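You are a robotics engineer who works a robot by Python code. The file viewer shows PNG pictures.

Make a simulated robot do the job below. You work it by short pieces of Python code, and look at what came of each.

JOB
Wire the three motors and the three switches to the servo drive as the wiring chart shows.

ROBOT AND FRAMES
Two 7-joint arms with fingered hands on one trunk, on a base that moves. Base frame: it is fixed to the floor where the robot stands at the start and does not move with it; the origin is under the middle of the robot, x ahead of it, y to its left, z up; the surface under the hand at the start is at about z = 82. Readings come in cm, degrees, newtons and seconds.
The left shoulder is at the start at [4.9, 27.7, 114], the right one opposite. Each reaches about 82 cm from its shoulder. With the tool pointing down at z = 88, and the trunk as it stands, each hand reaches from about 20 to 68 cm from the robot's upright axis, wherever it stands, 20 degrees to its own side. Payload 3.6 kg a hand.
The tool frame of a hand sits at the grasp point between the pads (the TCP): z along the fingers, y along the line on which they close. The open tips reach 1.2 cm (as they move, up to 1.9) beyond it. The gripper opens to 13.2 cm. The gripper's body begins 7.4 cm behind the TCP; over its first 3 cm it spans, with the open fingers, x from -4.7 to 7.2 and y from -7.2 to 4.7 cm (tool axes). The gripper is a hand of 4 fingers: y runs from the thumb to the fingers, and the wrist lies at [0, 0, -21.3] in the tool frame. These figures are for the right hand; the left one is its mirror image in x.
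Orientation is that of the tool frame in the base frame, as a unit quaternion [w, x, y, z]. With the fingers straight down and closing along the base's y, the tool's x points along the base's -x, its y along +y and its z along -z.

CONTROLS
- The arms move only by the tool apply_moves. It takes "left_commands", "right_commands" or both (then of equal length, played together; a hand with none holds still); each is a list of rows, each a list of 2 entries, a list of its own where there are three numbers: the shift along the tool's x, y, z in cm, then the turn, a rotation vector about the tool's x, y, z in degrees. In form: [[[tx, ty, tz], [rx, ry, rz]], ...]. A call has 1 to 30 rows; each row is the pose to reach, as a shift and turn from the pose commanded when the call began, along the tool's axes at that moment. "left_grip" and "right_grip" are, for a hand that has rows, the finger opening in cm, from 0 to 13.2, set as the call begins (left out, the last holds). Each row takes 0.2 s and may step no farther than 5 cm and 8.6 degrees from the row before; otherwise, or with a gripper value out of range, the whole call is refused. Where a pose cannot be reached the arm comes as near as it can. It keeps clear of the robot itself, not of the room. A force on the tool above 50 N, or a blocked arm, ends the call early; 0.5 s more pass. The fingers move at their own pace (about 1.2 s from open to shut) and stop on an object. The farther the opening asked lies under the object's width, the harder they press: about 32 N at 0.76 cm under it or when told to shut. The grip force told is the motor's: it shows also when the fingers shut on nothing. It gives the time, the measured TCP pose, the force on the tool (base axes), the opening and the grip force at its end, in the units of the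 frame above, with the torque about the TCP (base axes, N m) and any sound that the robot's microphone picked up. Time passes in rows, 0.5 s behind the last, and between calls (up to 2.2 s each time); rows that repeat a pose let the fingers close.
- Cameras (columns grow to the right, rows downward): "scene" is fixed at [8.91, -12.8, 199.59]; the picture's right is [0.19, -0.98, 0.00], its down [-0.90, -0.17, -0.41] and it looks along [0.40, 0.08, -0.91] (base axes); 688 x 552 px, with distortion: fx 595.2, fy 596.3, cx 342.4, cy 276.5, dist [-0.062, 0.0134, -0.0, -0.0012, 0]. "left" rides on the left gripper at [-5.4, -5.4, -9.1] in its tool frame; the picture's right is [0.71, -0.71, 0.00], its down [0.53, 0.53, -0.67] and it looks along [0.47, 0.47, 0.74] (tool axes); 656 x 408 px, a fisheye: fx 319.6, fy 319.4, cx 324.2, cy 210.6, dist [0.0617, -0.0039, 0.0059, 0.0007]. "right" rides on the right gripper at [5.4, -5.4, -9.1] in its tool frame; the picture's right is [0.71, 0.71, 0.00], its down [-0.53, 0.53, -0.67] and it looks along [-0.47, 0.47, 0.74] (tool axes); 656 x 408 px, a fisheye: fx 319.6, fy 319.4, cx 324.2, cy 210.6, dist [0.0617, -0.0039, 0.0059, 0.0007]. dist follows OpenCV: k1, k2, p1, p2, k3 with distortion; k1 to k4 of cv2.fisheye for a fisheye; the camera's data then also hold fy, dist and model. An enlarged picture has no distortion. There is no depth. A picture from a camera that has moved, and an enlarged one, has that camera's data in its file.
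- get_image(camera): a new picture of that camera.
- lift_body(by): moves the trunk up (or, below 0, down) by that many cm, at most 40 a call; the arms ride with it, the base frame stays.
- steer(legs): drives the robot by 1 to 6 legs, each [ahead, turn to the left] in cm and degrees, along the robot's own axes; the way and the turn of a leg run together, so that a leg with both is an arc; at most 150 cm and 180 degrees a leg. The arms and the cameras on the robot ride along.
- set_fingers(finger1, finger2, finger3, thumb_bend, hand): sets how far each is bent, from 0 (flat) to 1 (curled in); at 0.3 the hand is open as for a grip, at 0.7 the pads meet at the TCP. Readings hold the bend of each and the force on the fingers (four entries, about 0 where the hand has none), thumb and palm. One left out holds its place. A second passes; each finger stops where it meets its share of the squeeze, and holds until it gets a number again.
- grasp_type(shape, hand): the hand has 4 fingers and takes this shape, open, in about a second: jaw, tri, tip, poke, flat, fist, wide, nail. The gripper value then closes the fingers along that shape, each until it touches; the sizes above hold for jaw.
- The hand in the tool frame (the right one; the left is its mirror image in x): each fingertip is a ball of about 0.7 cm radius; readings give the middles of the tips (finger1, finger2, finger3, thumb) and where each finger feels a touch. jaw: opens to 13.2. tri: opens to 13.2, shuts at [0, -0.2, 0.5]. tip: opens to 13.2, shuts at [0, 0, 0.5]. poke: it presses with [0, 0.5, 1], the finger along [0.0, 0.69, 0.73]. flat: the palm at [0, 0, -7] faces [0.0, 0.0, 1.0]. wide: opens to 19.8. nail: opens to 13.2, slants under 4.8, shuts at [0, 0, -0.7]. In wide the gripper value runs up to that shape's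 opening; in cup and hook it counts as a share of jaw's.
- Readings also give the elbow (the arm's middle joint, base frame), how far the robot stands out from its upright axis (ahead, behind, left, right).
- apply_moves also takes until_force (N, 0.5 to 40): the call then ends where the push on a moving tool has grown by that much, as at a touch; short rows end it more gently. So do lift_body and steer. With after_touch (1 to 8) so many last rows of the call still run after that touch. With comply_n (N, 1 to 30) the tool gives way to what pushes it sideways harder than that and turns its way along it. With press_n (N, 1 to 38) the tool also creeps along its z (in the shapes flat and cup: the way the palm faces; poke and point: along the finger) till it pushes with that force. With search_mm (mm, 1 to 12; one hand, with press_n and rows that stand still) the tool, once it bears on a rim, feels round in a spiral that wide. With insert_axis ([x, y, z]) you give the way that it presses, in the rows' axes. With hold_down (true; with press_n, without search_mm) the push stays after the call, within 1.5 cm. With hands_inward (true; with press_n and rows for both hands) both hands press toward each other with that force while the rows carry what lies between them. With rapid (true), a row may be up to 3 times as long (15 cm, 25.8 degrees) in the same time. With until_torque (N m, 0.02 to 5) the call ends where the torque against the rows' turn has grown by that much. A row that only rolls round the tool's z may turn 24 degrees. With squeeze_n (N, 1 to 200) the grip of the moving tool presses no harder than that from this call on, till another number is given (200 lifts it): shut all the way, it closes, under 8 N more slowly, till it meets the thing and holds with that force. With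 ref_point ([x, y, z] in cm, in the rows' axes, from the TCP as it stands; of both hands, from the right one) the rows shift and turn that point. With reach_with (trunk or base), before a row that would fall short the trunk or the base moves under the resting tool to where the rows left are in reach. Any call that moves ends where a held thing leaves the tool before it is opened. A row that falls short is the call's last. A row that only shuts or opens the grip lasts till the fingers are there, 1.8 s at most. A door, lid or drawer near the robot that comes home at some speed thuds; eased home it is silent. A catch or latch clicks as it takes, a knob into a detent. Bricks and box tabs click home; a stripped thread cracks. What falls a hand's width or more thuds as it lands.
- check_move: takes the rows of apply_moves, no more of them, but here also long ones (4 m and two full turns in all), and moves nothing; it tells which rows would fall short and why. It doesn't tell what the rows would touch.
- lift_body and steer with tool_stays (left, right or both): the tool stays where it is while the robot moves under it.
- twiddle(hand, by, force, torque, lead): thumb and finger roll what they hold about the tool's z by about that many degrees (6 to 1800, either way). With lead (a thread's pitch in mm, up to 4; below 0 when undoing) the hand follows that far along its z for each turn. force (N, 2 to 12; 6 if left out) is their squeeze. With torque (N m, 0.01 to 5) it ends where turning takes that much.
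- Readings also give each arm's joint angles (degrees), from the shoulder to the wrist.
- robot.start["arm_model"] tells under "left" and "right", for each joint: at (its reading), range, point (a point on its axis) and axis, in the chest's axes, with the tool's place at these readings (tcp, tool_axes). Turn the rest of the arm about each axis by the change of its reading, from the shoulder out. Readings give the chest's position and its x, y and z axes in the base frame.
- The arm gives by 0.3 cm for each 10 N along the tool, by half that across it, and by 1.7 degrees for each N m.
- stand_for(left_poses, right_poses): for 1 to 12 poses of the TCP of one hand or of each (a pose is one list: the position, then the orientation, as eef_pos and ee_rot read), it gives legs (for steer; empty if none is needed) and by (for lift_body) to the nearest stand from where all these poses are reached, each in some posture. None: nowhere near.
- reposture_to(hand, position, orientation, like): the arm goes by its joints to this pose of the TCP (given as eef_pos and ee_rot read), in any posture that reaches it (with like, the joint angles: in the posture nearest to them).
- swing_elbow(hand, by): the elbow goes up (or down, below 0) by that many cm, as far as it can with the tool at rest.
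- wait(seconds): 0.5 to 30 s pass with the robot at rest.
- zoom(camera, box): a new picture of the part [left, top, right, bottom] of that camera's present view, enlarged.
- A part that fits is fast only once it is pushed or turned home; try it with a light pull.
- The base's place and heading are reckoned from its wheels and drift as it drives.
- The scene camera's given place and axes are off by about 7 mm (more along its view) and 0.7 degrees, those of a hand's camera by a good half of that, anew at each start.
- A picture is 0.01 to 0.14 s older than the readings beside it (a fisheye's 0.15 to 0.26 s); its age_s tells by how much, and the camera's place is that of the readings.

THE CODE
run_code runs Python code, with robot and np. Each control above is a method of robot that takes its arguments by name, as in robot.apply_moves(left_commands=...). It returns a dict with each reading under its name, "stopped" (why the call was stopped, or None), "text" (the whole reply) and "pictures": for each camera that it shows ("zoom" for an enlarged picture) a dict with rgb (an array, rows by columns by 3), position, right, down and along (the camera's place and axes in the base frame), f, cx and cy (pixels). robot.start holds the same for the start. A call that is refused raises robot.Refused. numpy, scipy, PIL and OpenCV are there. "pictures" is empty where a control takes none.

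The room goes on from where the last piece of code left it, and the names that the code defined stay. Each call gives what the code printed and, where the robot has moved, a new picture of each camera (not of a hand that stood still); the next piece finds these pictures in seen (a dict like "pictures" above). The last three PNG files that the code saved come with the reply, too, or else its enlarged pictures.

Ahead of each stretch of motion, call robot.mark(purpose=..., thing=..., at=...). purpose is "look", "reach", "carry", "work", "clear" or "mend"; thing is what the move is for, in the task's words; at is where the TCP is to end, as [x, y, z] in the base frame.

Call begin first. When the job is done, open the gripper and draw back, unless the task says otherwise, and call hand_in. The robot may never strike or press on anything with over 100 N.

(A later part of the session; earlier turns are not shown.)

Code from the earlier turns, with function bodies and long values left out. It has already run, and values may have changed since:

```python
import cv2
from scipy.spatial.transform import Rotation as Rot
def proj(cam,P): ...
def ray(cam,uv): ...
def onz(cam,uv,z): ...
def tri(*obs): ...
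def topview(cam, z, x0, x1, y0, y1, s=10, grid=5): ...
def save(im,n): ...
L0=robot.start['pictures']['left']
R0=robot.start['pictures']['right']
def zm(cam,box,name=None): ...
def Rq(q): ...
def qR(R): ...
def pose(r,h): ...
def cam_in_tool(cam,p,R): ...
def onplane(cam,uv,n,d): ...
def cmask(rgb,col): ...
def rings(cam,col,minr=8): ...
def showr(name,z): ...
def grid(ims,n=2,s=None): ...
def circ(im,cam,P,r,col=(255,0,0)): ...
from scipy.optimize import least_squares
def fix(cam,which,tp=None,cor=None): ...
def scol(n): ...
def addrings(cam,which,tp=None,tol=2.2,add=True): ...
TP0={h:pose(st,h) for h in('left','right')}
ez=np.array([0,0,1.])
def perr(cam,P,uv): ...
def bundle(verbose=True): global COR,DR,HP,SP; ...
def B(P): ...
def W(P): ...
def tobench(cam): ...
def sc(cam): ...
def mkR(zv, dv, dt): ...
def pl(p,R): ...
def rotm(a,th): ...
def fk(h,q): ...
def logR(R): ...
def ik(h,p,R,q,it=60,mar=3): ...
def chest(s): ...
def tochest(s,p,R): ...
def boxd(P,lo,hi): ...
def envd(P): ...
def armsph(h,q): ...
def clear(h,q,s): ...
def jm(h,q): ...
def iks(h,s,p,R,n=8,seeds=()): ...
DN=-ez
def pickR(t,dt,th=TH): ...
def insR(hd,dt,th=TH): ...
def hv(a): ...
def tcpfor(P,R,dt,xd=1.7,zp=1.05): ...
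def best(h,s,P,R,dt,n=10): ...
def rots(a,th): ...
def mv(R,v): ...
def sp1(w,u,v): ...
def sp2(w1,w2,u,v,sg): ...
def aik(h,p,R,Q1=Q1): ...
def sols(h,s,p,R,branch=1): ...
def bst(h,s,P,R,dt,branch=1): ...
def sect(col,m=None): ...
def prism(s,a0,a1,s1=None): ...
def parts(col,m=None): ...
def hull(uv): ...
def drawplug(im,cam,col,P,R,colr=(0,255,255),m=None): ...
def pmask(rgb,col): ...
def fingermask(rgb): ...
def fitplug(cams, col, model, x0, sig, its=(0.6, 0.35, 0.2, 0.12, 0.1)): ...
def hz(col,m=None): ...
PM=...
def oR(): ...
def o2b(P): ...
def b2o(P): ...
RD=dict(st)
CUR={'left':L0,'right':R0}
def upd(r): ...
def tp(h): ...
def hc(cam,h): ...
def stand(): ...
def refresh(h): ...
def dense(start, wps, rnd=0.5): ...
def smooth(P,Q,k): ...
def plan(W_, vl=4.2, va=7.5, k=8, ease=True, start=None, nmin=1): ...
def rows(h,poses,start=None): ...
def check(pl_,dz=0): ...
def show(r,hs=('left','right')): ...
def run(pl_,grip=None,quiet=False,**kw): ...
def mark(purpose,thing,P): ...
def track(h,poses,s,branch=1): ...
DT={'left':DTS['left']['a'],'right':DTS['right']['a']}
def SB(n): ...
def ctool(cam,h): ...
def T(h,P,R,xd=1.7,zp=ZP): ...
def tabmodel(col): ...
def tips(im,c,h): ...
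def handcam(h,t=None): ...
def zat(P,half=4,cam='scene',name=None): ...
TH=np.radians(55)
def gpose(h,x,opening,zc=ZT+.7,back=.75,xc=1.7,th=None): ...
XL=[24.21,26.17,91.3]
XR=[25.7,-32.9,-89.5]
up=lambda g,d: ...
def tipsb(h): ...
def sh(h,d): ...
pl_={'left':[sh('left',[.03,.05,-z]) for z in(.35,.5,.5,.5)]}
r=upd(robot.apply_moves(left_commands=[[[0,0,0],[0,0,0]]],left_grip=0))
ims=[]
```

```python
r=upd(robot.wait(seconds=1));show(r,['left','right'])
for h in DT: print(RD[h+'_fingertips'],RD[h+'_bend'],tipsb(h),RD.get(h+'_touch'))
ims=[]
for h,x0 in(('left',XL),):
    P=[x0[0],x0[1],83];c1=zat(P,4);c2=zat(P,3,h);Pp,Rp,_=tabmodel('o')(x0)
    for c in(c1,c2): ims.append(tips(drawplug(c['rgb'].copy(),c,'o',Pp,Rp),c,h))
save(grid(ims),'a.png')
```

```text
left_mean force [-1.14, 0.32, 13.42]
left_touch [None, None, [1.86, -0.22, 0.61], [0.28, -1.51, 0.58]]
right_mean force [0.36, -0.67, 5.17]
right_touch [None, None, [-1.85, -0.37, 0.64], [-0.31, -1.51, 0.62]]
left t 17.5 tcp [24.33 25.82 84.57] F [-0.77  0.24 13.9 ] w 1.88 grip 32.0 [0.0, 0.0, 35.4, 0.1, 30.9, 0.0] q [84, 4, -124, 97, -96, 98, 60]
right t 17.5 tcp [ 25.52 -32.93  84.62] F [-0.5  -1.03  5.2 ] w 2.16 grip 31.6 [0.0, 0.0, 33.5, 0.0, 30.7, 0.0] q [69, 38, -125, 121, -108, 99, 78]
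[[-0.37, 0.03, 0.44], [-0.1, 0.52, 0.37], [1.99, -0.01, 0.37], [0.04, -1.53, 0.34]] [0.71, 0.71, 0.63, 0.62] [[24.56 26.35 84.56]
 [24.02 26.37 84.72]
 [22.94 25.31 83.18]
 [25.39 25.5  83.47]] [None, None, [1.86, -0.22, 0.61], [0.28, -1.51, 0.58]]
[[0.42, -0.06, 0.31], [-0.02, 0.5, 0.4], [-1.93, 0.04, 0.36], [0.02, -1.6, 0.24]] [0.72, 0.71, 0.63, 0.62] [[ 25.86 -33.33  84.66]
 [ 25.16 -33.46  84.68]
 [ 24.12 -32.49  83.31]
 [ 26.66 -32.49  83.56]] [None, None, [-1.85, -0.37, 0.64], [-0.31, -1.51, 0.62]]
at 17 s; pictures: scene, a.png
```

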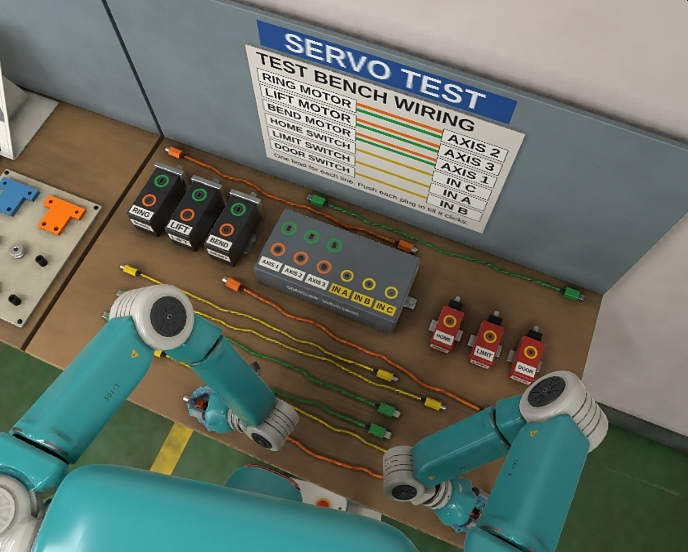

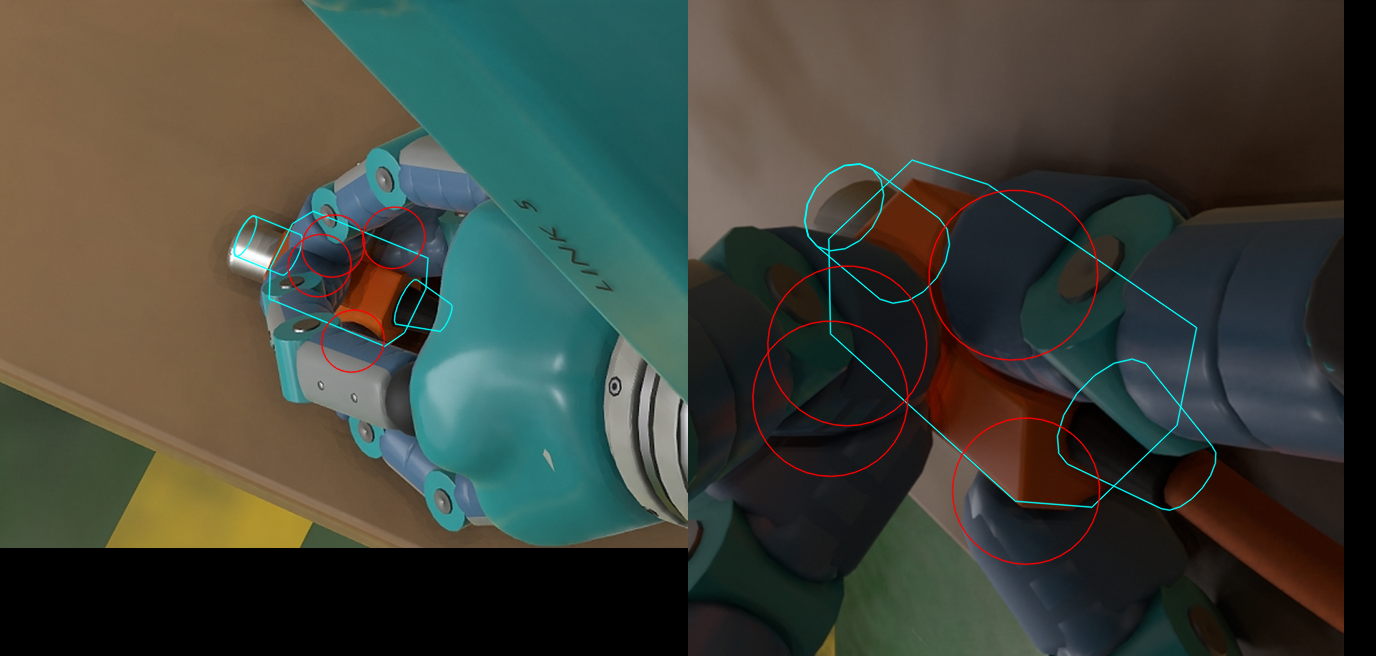

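```python
mark('carry','front orange lead',tp('left')[0]+[0,-1,3])
pl_={'left':[sh('left',[0,-.2*z,z]) for z in(.6,1.3,2.2,3.1,3.5)],'right':[sh('right',[0,.2*z,z]) for z in(.4,1.1,2,2.9,3.3)]}
r=run(pl_)
for h in DT: print(RD[h+'_fingertips'],RD[h+'_bend'],tipsb(h),RD.get(h+'_touch'))
ims=[]
for h in DT:
    P=tp(h)[0]-[0,0,1.3];c1=zat(P,4);c2=zat(P,3.5,h)
    for c in(c1,c2): ims.append(tips(c['rgb'].copy(),c,h))
save(grid(ims),'a.png')
```

```text
left_touch [None, None, [2.0, -0.27, 0.65], [0.3, -1.52, 0.41]]
right_touch [None, None, [-1.78, -0.27, 0.6], [-0.31, -1.58, 0.49]]
left joints allow a turn about the tool's z of [230.0, -110.0]
right joints allow a turn about the tool's z of [90.0, -250.0]
left t 18.9 tcp [24.14 25.07 87.68] F [-0.34  0.13 -0.5 ] w 1.87 grip 21.9 [0.0, 0.0, 23.2, 0.0, 23.9, 0.0] q [87, 7, -121, 102, -93, 99, 62]
right t 18.9 tcp [ 25.83 -32.12  87.75] F [ 0.75 -0.15 -0.5 ] w 2.16 grip 25.5 [0.0, 0.0, 26.0, 0.1, 25.3, 0.1] q [72, 39, -123, 127, -104, 101, 80]
  err left [-0.19 -0.06 -0.39] [-0.88 -0.08  0.63]
  err right [ 0.31  0.15 -0.17] [ 0.3   0.16 -0.02]
[[-0.37, 0.03, 0.44], [-0.1, 0.52, 0.37], [1.99, -0.01, 0.37], [0.04, -1.53, 0.34]] [0.71, 0.71, 0.62, 0.63] [[24.37 25.6  87.66]
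 [23.83 25.61 87.82]
 [22.77 24.52 86.3 ]
 [25.21 24.74 86.58]] [None, None, [2.0, -0.27, 0.65], [0.3, -1.52, 0.41]]
[[0.42, -0.06, 0.31], [-0.02, 0.5, 0.4], [-1.93, 0.04, 0.36], [0.02, -1.6, 0.24]] [0.72, 0.71, 0.63, 0.62] [[ 26.17 -32.52  87.78]
 [ 25.46 -32.64  87.8 ]
 [ 24.42 -31.67  86.45]
 [ 26.96 -31.67  86.69]] [None, None, [-1.78, -0.27, 0.6], [-0.31, -1.58, 0.49]]
at 19 s; pictures: scene, right, left, a.png
```

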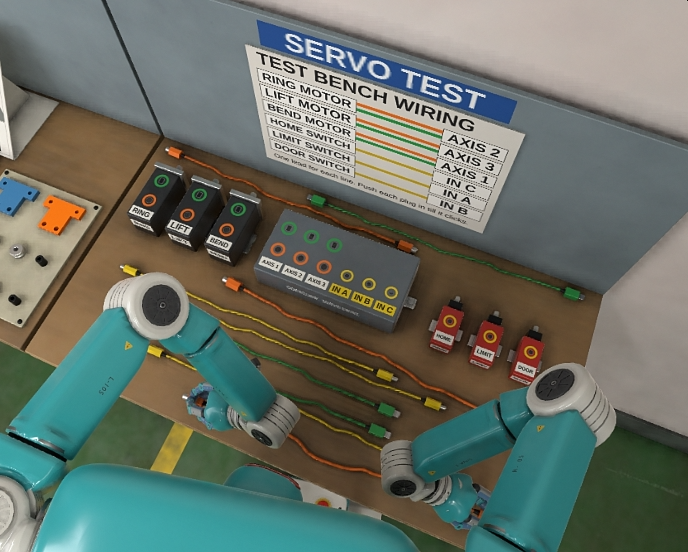

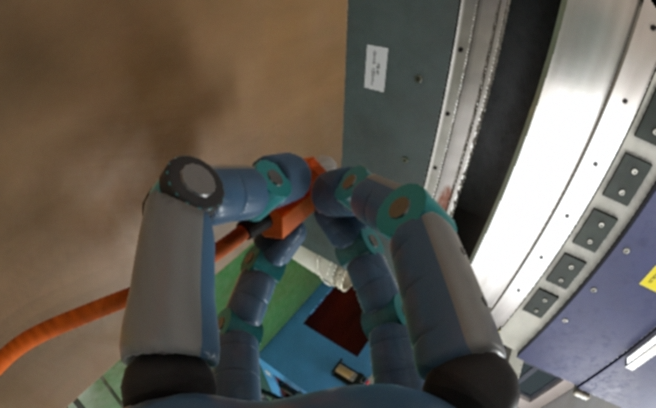

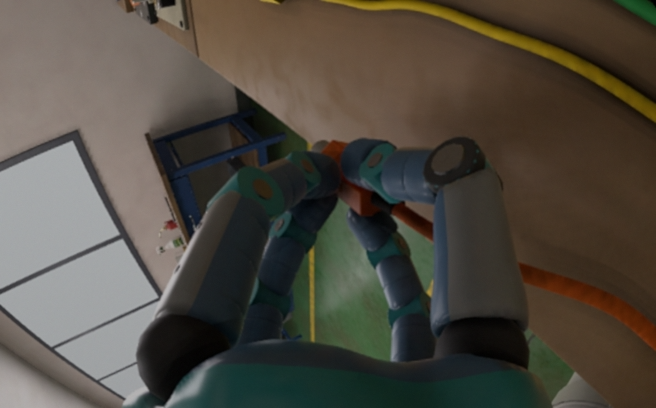

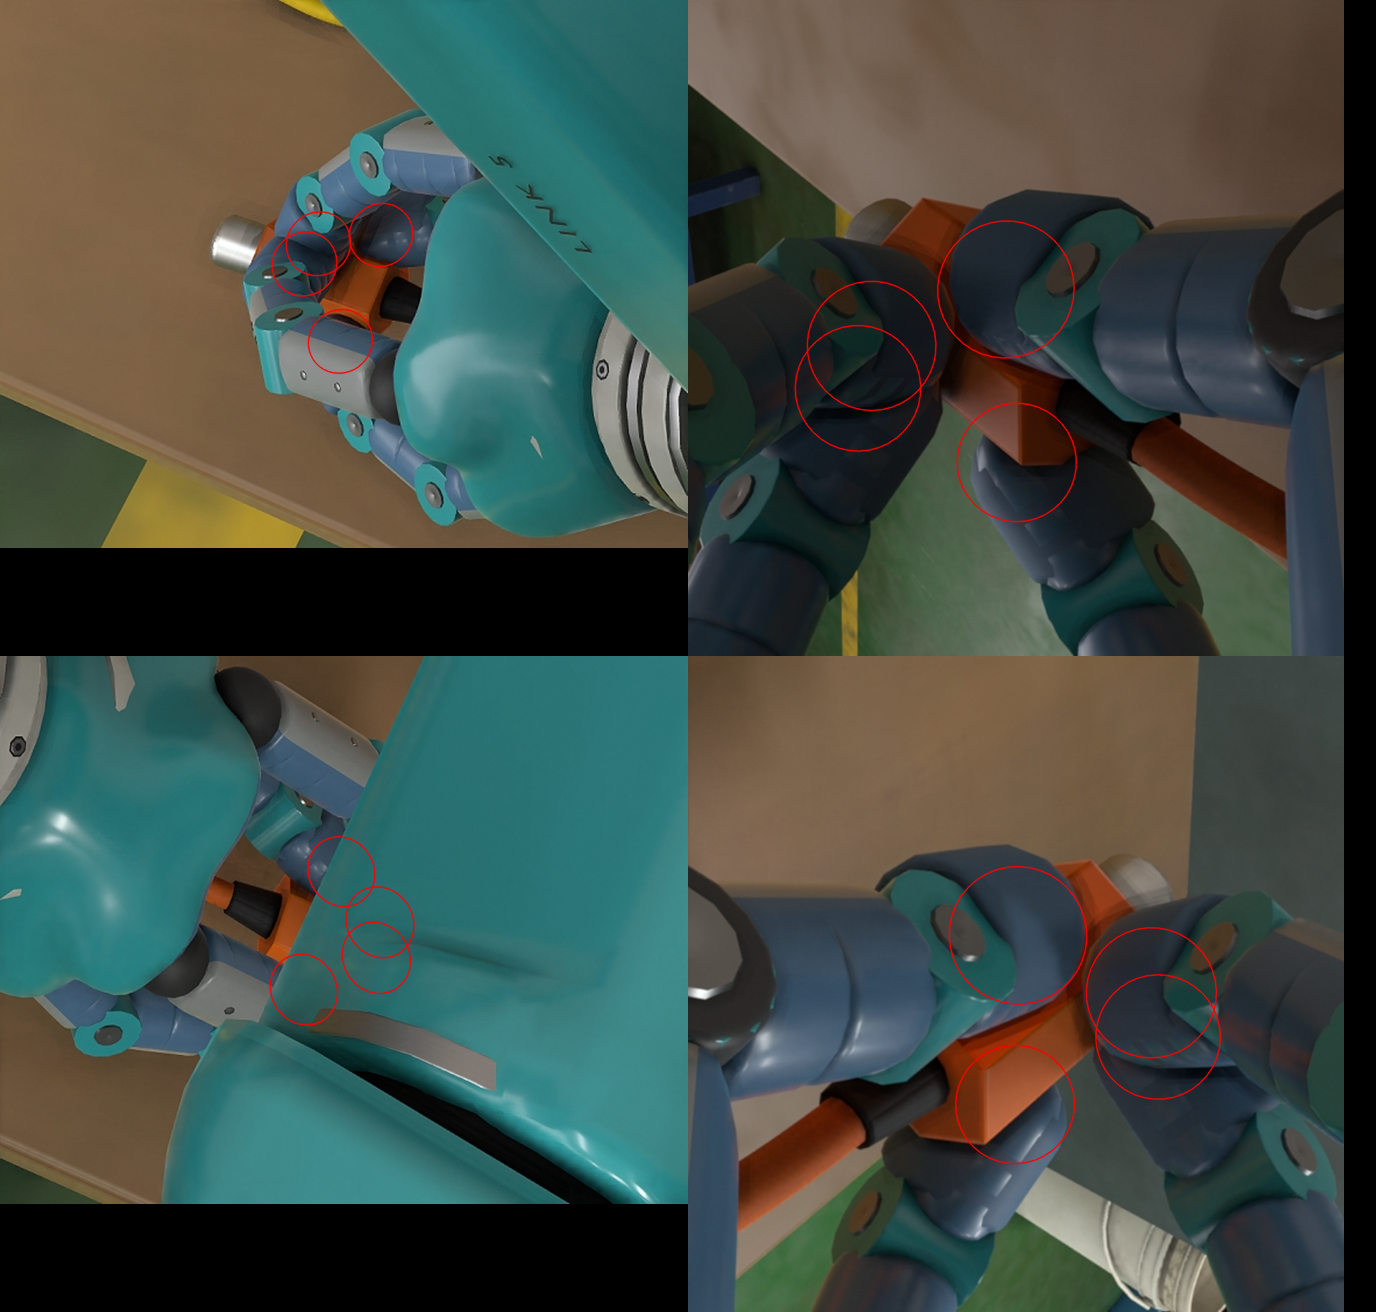

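```python
def nomhold(h,col,th=None):
    th=th or TH;d=np.array(DT[h],float)/2**.5;t=-d*np.cos(th)+ez*np.sin(th);n=-d*np.sin(th)-ez*np.cos(th)
    return d*1.25+ez*.36+t*.7-n*.4,np.c_[t,np.cross(n,t),n]
HOLD={}
def fithold(h,col,cams,init=None,sig=(.4,.3,.4,12,6,6),its=(.4,.3,.2,.12,.1)):
    P0,R0_=init or nomhold(h,col);p,R=tp(h)
    loc=lambda x:(P0+R0_@x[:3],R0_@Rot.from_rotvec(np.radians(x[3:])).as_matrix())
    def model(x): a,b=loc(x);return p+R@a,R@b,None
    x,n,e,sd=fitplug(cams,col,model,np.zeros(6),np.array(sig,float),its)
    print(h,'fit',x,'n',n,'res',round(e,3),'sd',sd);return loc(x)
def held(h):
    p,R=tp(h);return p+R@HOLD[h][0],R@HOLD[h][1]
def drawedges(im,cam,col,P,R):
    drawplug(im,cam,col,P,R);b=parts(col)[0];n=len(b)//2;uv=np.round(proj(cam,P+b@R.T)*16).astype(np.int32)
    cv2.polylines(im,[uv[:n]],True,(255,255,0),1,cv2.LINE_AA,4)
    return im
ims=[];HC={}
for h in DT:
    P=tp(h)[0]-[0,0,1.5];c1=zat(P,4);c2=zat(P,2.8,h);HC[h]=(c1,c2)
    HOLD[h]=fithold(h,'o',[c1,c2]);Pp,Rp=held(h);print(Pp,Rp[:,0])
    for c in(c1,c2): ims.append(drawedges(c['rgb'].copy(),c,'o',Pp,Rp))
save(grid(ims),'a.png')
```

```text
left fit [ -0.37  -0.23  -0.1   -0.13 -16.76   2.59] n 15 res 0.018 sd [0.05 0.02 0.03 3.16 2.72 1.58]
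[24.39 24.98 85.95] [-0.07  0.96  0.29]
right fit [ -0.46   0.02   0.09 -44.17   2.03  -3.52] n 10 res 0.009 sd [0.09 0.06 0.04 9.62 4.41 2.29]
[ 25.84 -31.95  86.21] [-0.06 -1.   -0.  ]
at 19 s; pictures: a.png
```

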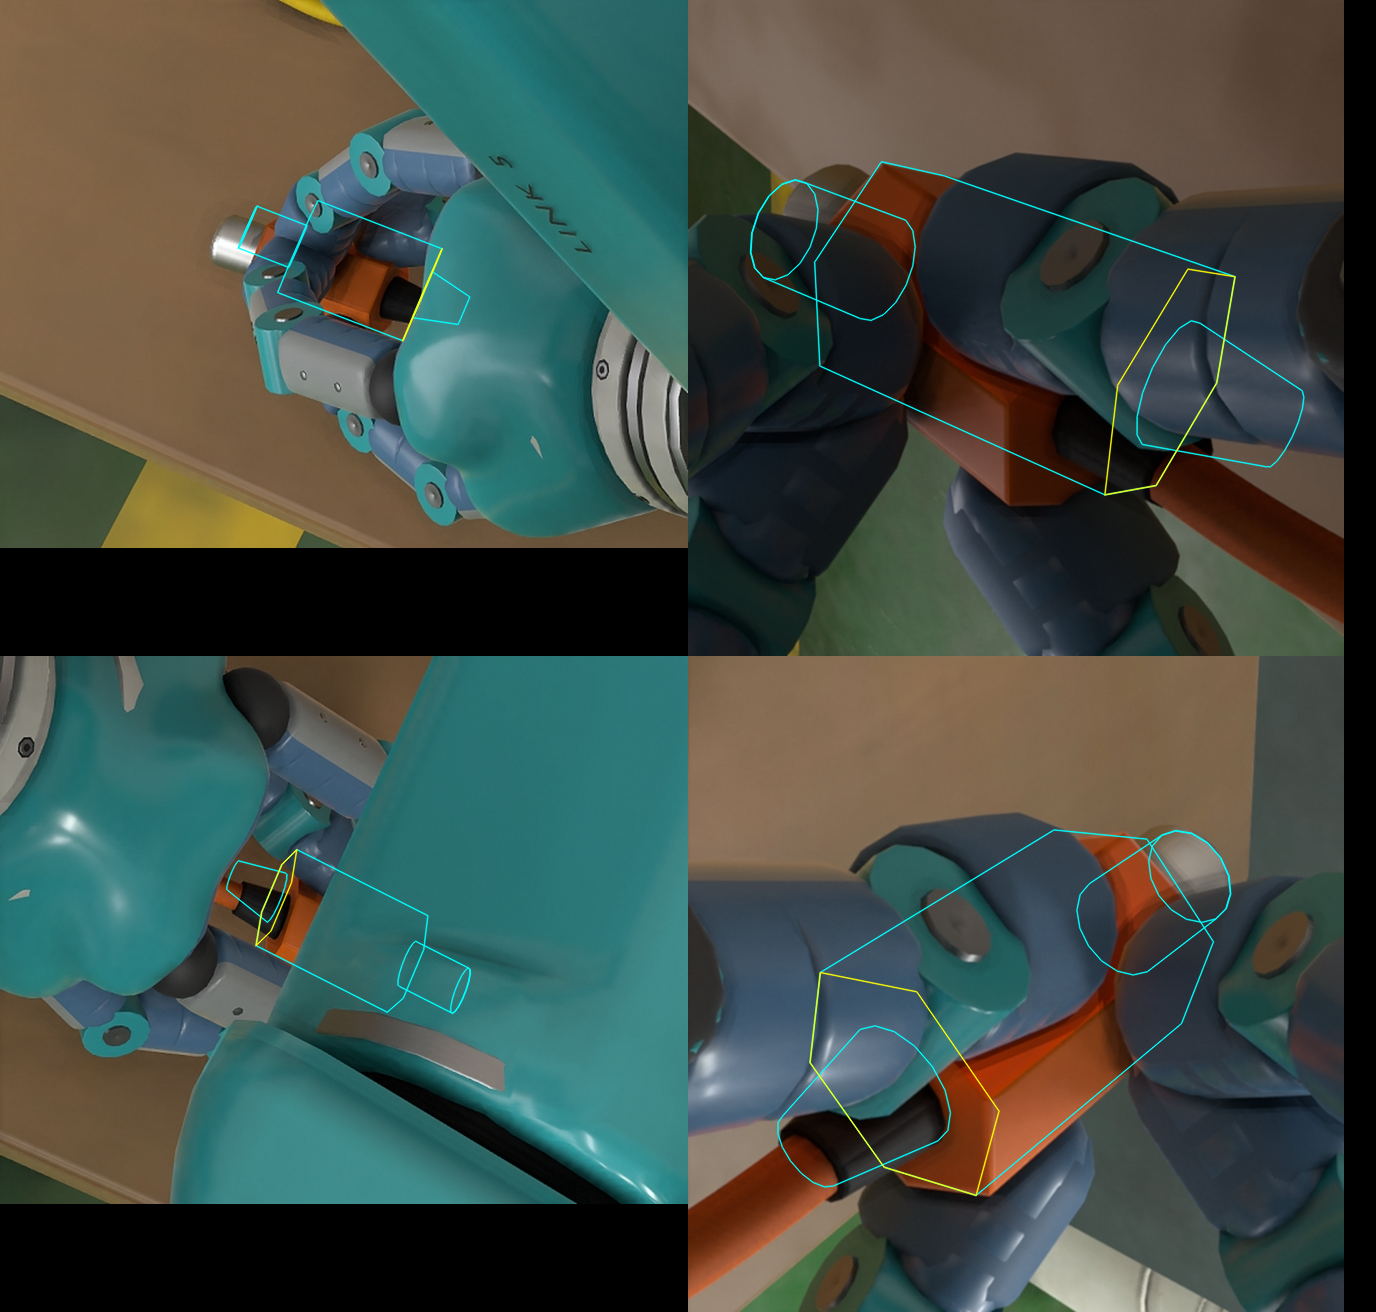

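```python
def feat(col,k):
    m=PM[col];L=m['L']/2
    if k=='tip': return np.array([L+m['pl'],0,0])
    if k=='rel': return np.array([-L-m['rl'],0,0])
    if k=='relb': return np.array([-L,0,0])
    if k=='pinb': return np.array([L,0,0])
    if k[0]=='p': s=np.array([[1,1],[-1,1],[-1,-1],[1,-1]])[int(k[1])]*[m['pw'],m['pt']];return np.r_[L+m['pl'],s]
    s=sect(col)[int(k[1])];return np.r_[L if k[0]=='f' else -L,s]
def ptfit(h,col,obs,init=None,sig=(.4,.3,.4,10,6,6)):
    # obs: (cam,feature,uv,sd_cm)
    P0,R0_=init or nomhold(h,col);p,R=tp(h)
    loc=lambda x:(P0+R0_@x[:3],R0_@Rot.from_rotvec(np.radians(x[3:])).as_matrix())
    def f(x):
        a,b=loc(x);return np.r_[np.concatenate([perr(c,p+R@(a+b@feat(col,k)),uv)/s for c,k,uv,s in obs]),x/np.array(sig)]
    s=least_squares(f,np.zeros(6));sd=np.sqrt(np.diag(np.linalg.inv(s.jac.T@s.jac)))
    print(h,'fit',s.x,'sd',sd,'res',[round(float(np.linalg.norm(s.fun[3*i:3*i+3])*o[3]),2) for i,o in enumerate(obs)]);return loc(s.x)
def bright(im,g=.65): return (255*(im/255.)**g).astype(np.uint8)
c1,c2=HC['left']
HOLD['left']=ptfit('left','o',[(c2,'f3',(193,163),.04),(c2,'b2',(316,398),.04),(c2,'b1',(319,503),.04),(c2,'rel',(490,472),.1),(c1,'tip',(219,241),.1)])
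c1,c2=HC['right']
HOLD['right']=ptfit('right','o',[(c2,'f0',(1128-688,836-656),.04),(c2,'b1',(996-688,1102-656),.04),(c2,'b2',(991-688,1195-656),.04),(c2,'b3',(906-688,1186-656),.06),(c2,'rel',(810-688,1160-656),.1),(c1,'rel',(238,899-656),.1)])
ims=[]
for h in DT:
    Pp,Rp=held(h);print(Pp,Rp[:,0])
    for c in HC[h]: ims.append(drawedges(bright(c['rgb']),c,'o',Pp,Rp))
save(grid(ims),'a.png')
```

```text
left fit [ 0.16  0.19 -0.14 -2.35 -0.4   3.21] sd [0.09 0.08 0.09 2.78 1.17 1.32] res [0.01, 0.02, 0.02, 0.05, 0.07]
right fit [-0.26 -0.26 -0.07  6.48  0.28 -1.59] sd [0.06 0.06 0.06 1.97 1.14 1.2 ] res [0.01, 0.02, 0.01, 0.05, 0.07, 0.09]
[23.96 25.5  85.9 ] [-0.08  1.    0.  ]
[ 25.56 -32.15  86.05] [-0.02 -1.    0.  ]
at 19 s; pictures: a.png
```

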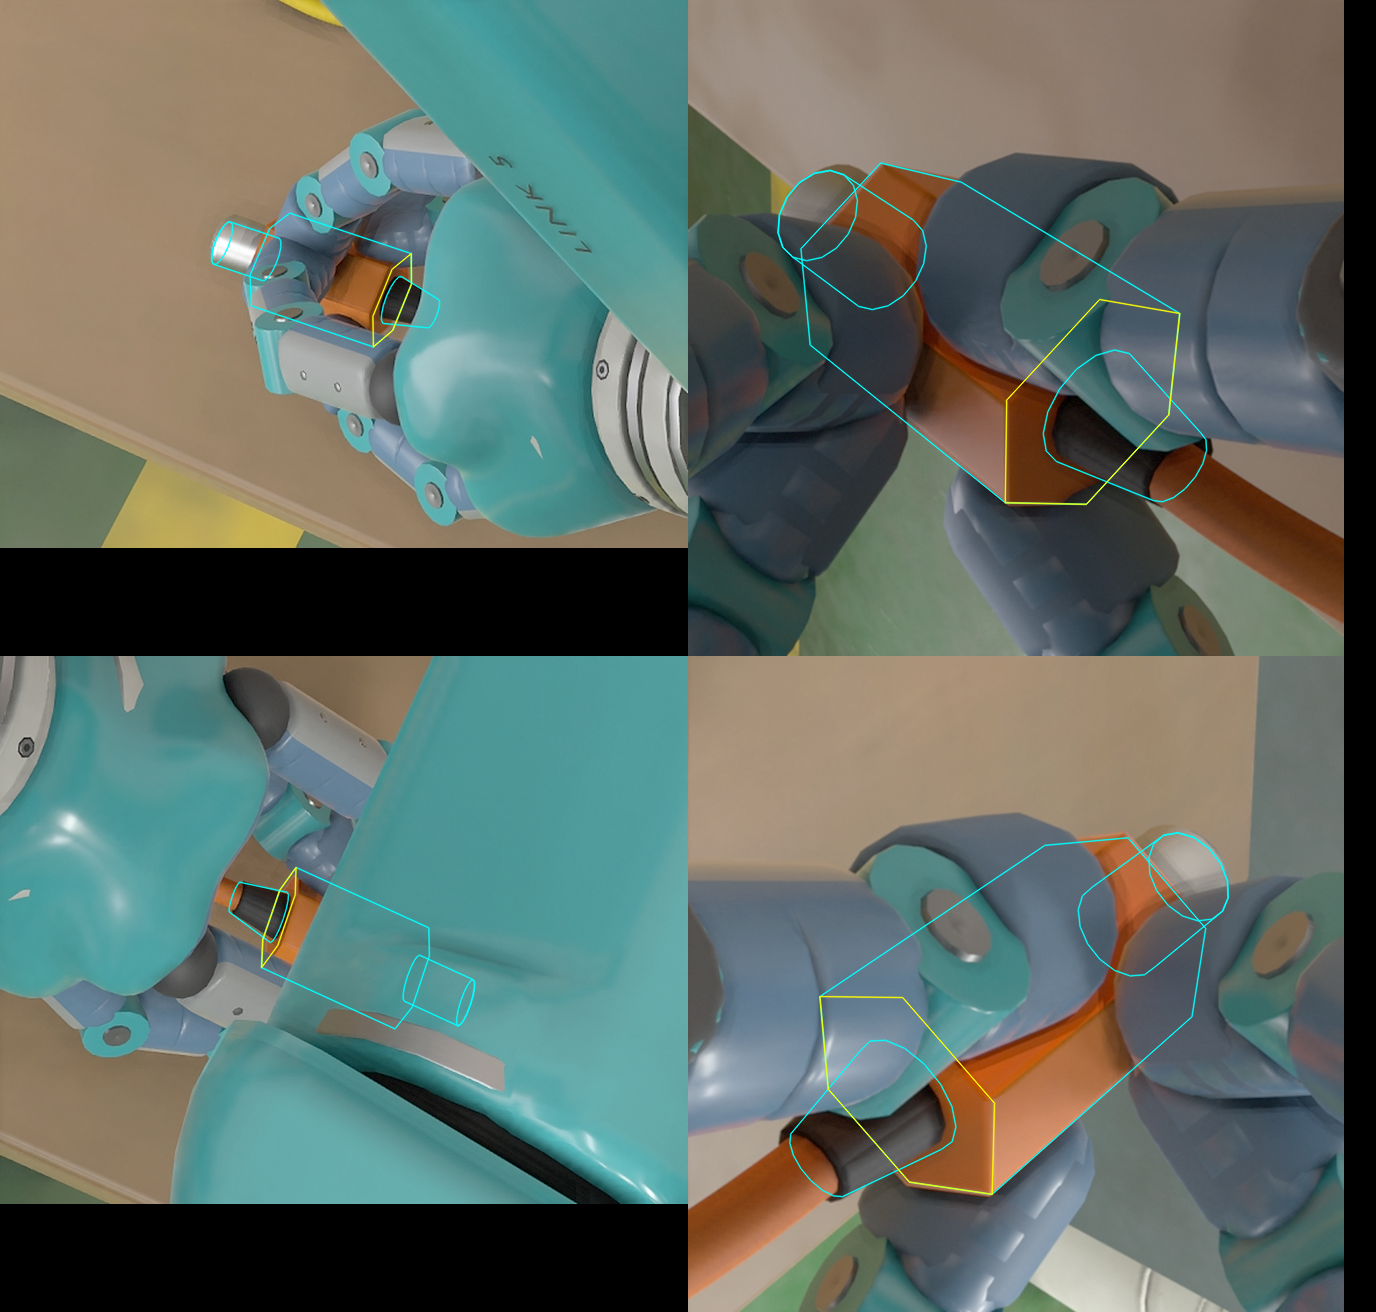

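```python
COL={'left':'o','right':'o'}
def plugR(a): n=-hv(a);return np.c_[DN,np.cross(n,DN),n]
def handfor(h,tip,Rp):
    a,b=HOLD[h];R=Rp@b.T;return (np.asarray(tip,float)-Rp@feat(COL[h],'tip')-R@a,R)
def mix(g0,g1,t,dp=(0,0,0),tr=None):
    tr=t if tr is None else tr
    return (g0[0]+(g1[0]-g0[0])*t+np.array(dp,float),g0[1]@Rot.from_rotvec(logR(g0[1].T@g1[1])*tr).as_matrix())
def tipof(h,g=None):
    p,R=g or tp(h);a,b=HOLD[h];return p+R@(a+b@feat(COL[h],'tip'))
AZ={'left':-20,'right':35}
gL=handfor('left',(46,53.5,97),plugR(AZ['left']));gR=handfor('right',(46,15.5,97),plugR(AZ['right']))
wp={'left':[mix(tp('left'),gL,.25,(0,-5,7),.3),gL],'right':[mix(tp('right'),gR,.25,(0,0,7),.3),gR]}
pl_=plan(wp,k=25)
print([round(np.linalg.norm(a[0]-b[0])) for a,b in zip(pl_['left'],pl_['right'])],[round(a[0][2]) for a in pl_['left']])
for h in DT: print(track(h,pl_[h],stand()))
c=check(pl_);print(c)
if c.startswith('every'):
    mark('carry','orange lead to RING motor and AXIS 2',gL[0]);r=run(pl_)
    ims=[]
    for h in DT:
        P=held(h)[0];c1=zat(P,4);c2=zat(P,2.8,h);HC[h]=(c1,c2);Pp,Rp=held(h)
        for c in HC[h]: ims.append(drawedges(bright(c['rgb']),c,'o',Pp,Rp))
    save(grid(ims),'a.png')
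```

```text
[56, 55, 53, 51, 49, 48, 47, 46, 45, 45, 44, 43, 42, 42, 41, 40, 40] [89, 91, 93, 95, 96, 97, 98, 98, 99, 99, 99, 99, 99, 100, 100, 100, 100]
[23, 25, 27, 25, 22, 20, 19, 18, 19, 21, 25, 29, 34, 39, 46, 50, 52]
[15, 12, 10, 9, 9, 10, 11, 14, 16, 19, 22, 25, 28, 32, 36, 39, 38]
every row is in reach
left_touch [None, None, [1.86, -0.33, 0.6], [0.31, -1.56, 0.7]]
right_touch [None, None, [-1.87, -0.29, 0.69], [-0.37, -1.47, 0.58]]
left joints allow a turn about the tool's z of [190.0, -200.0]
right joints allow a turn about the tool's z of [90.0, -180.0]
left t 22.9 tcp [ 44.79  54.24 100.21] F [0.48 0.61 0.  ] w 1.86 grip 22.5 [0.0, 0.0, 22.5, 0.0, 25.0, 0.0] q [74, 84, -95, 90, -66, 30, 18]
right t 22.9 tcp [44.75 14.21 99.88] F [ 0.39  0.08 -0.2 ] w 2.12 grip 21.9 [0.0, 0.0, 23.7, 0.0, 23.4, 0.1] q [84, 24, -84, 102, -131, 69, 120]
  err left [ 0.38 -0.08  0.07] [ 0.02 -0.18 -0.14]
  err right [-0.15  0.03  0.15] [-0.14 -0.17  0.07]
at 23 s; pictures: scene, right, left, a.png
```

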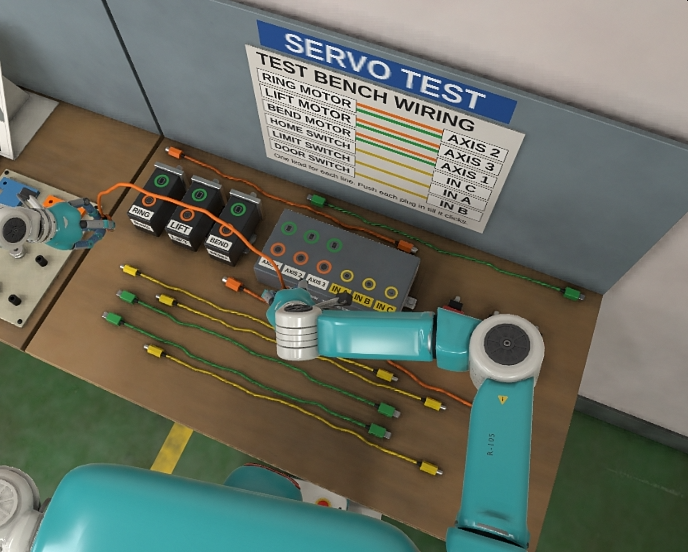

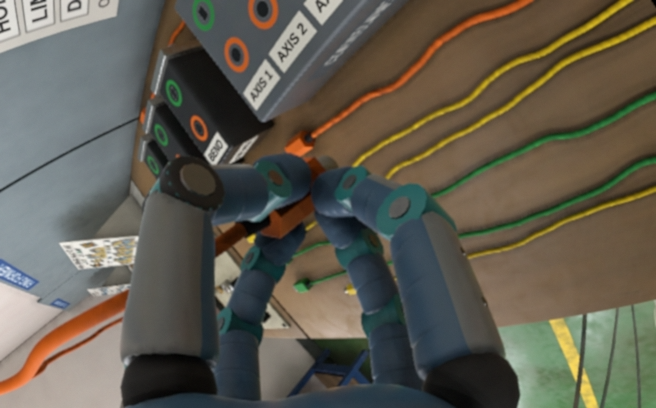

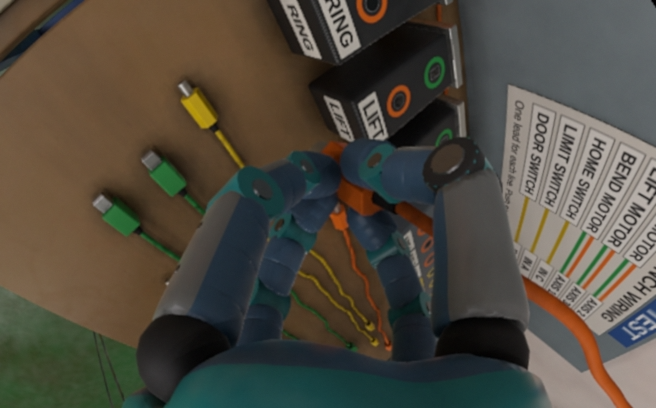

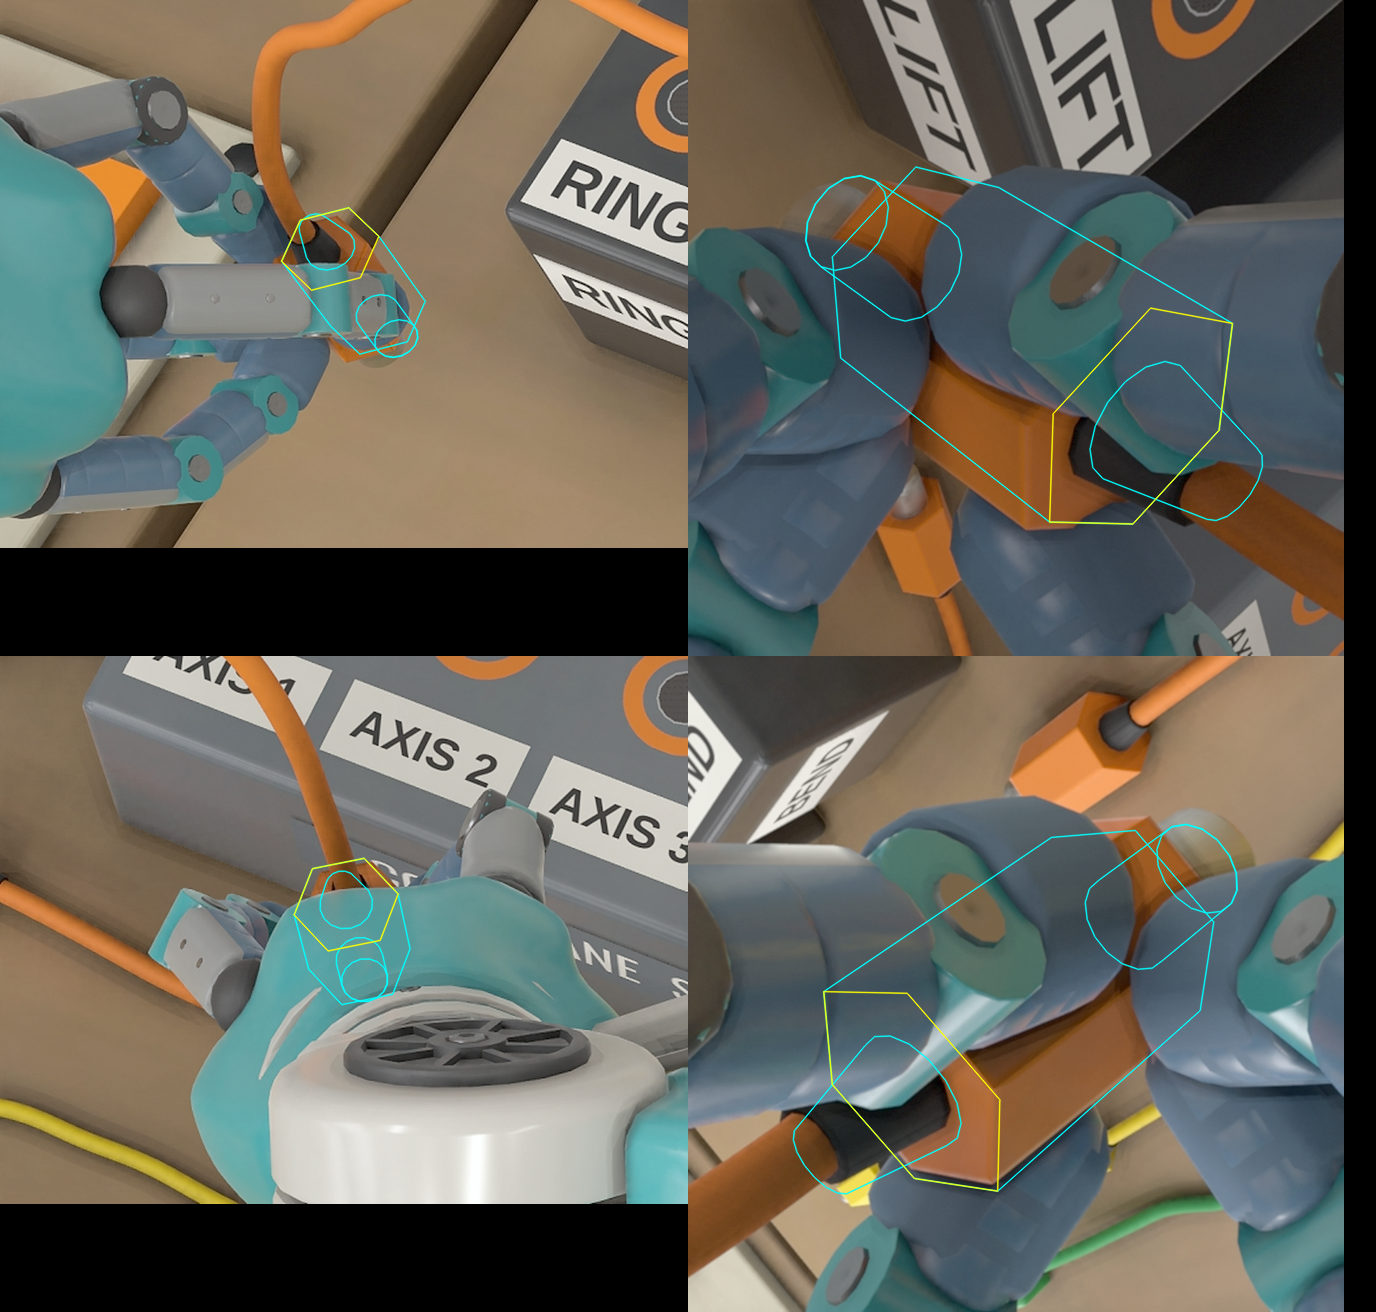

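```python
CN={h:cam_in_tool(c,*TP0[h]) for h,c in(('left',L0),('right',R0))}
def camR(c):
    u,_,vt=np.linalg.svd(np.c_[c['right'],c['down'],c['along']]);return u@vt
def toolfrom(cam,h):
    R=camR(cam)@camR(CN[h]).T;return cam['position']-R@CN[h]['position'],R
for h in DT:
    c=robot.get_image(camera=h);print([k for k in c if k!='pictures'],c['text'][:200]);c=c['pictures'][h]
    p,R=toolfrom(c,h);p0,R0_=pose(RD,h);print(h,p-p0,np.degrees(logR(R@R0_.T)))
    c=zm(h,[270,125,410,265]);p,R=toolfrom(c,h);print(h,p-p0,np.degrees(logR(R@R0_.T)),c['f'],c['cx'],c['cy'])
for h in DT: print(HC[h][1]['f'],HC[h][1]['cx'],HC[h][1]['cy'],RD[h+'_fingertips'])
```

```text
['stopped', 'text', 'taken'] taken
left [-0.05 -0.12 -0.22] [0.09 0.2  0.11]
left [-0.05 -0.12 -0.22] [0.09 0.2  0.11] 1445.2 252.0 402.7
['stopped', 'text', 'taken'] taken
right [ 0.02 -0.16  0.03] [-0.04  0.01 -0.06]
right [ 0.02 -0.16  0.03] [-0.04  0.01 -0.06] 1445.2 252.0 402.7
1474.2 160.6 506.3 [[-0.37, 0.03, 0.44], [-0.1, 0.52, 0.37], [1.99, -0.01, 0.37], [0.04, -1.53, 0.34]]
1433.9 500.8 400.9 [[0.42, -0.06, 0.31], [-0.02, 0.5, 0.4], [-1.93, 0.04, 0.36], [0.05, -1.51, 0.27]]
at 23 s; pictures: 121_zoom.png, 123_zoom.png
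```

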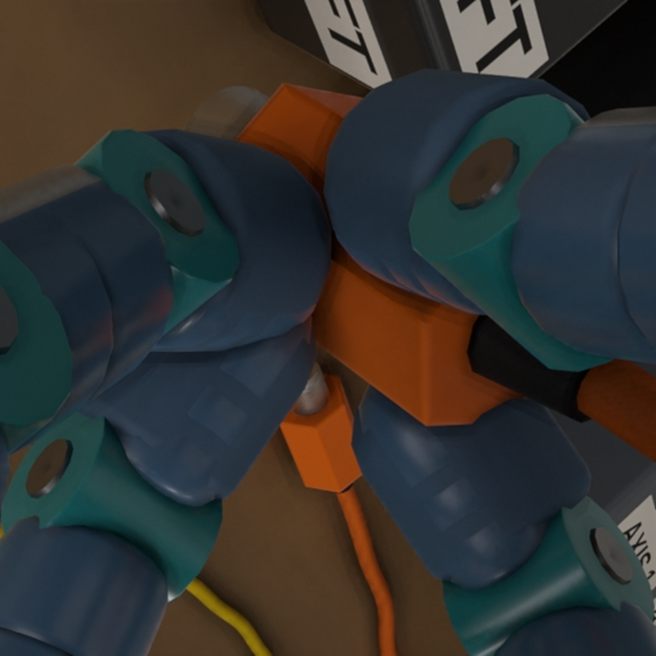

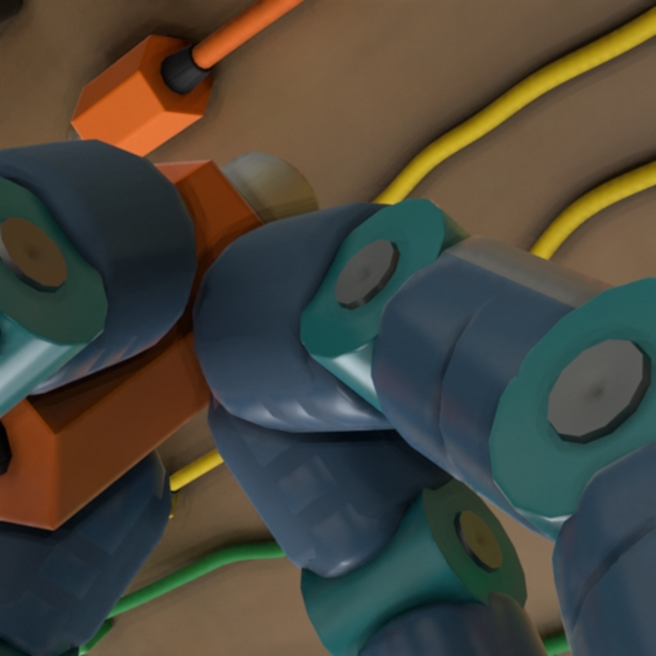

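```python
def sync(hs=('left','right')):
    for h in hs:
        c=robot.get_image(camera=h)['pictures'][h];CUR[h]=c;p,R=toolfrom(c,h)
        RD[h+'_eef_pos']=p.tolist();RD[h+'_ee_rot']=qR(R)
sync()
def viewheld(hs=('left','right'),scene=True,half=2.8,extra=None,name='a.png'):
    ims=[]
    for h in hs:
        Pp,Rp=held(h);c1=zat(Pp,4) if scene else None;c2=zat(Pp+Rp[:,0]*.3,half,h);HC[h]=(c1,c2)
        for c in HC[h]:
            if c is None: continue
            im=drawedges(bright(c['rgb']),c,COL[h],Pp,Rp)
            if extra: extra(im,c,h)
            ims.append(im)
    save(grid(ims),name)
viewheld()
for h in DT: print(tipof(h),held(h)[1][:,0])
```

```text
[46.36 53.29 96.84] [-0.  0. -1.]
[45.9  15.37 97.18] [ 0. -0. -1.]
at 23 s; pictures: a.png
```

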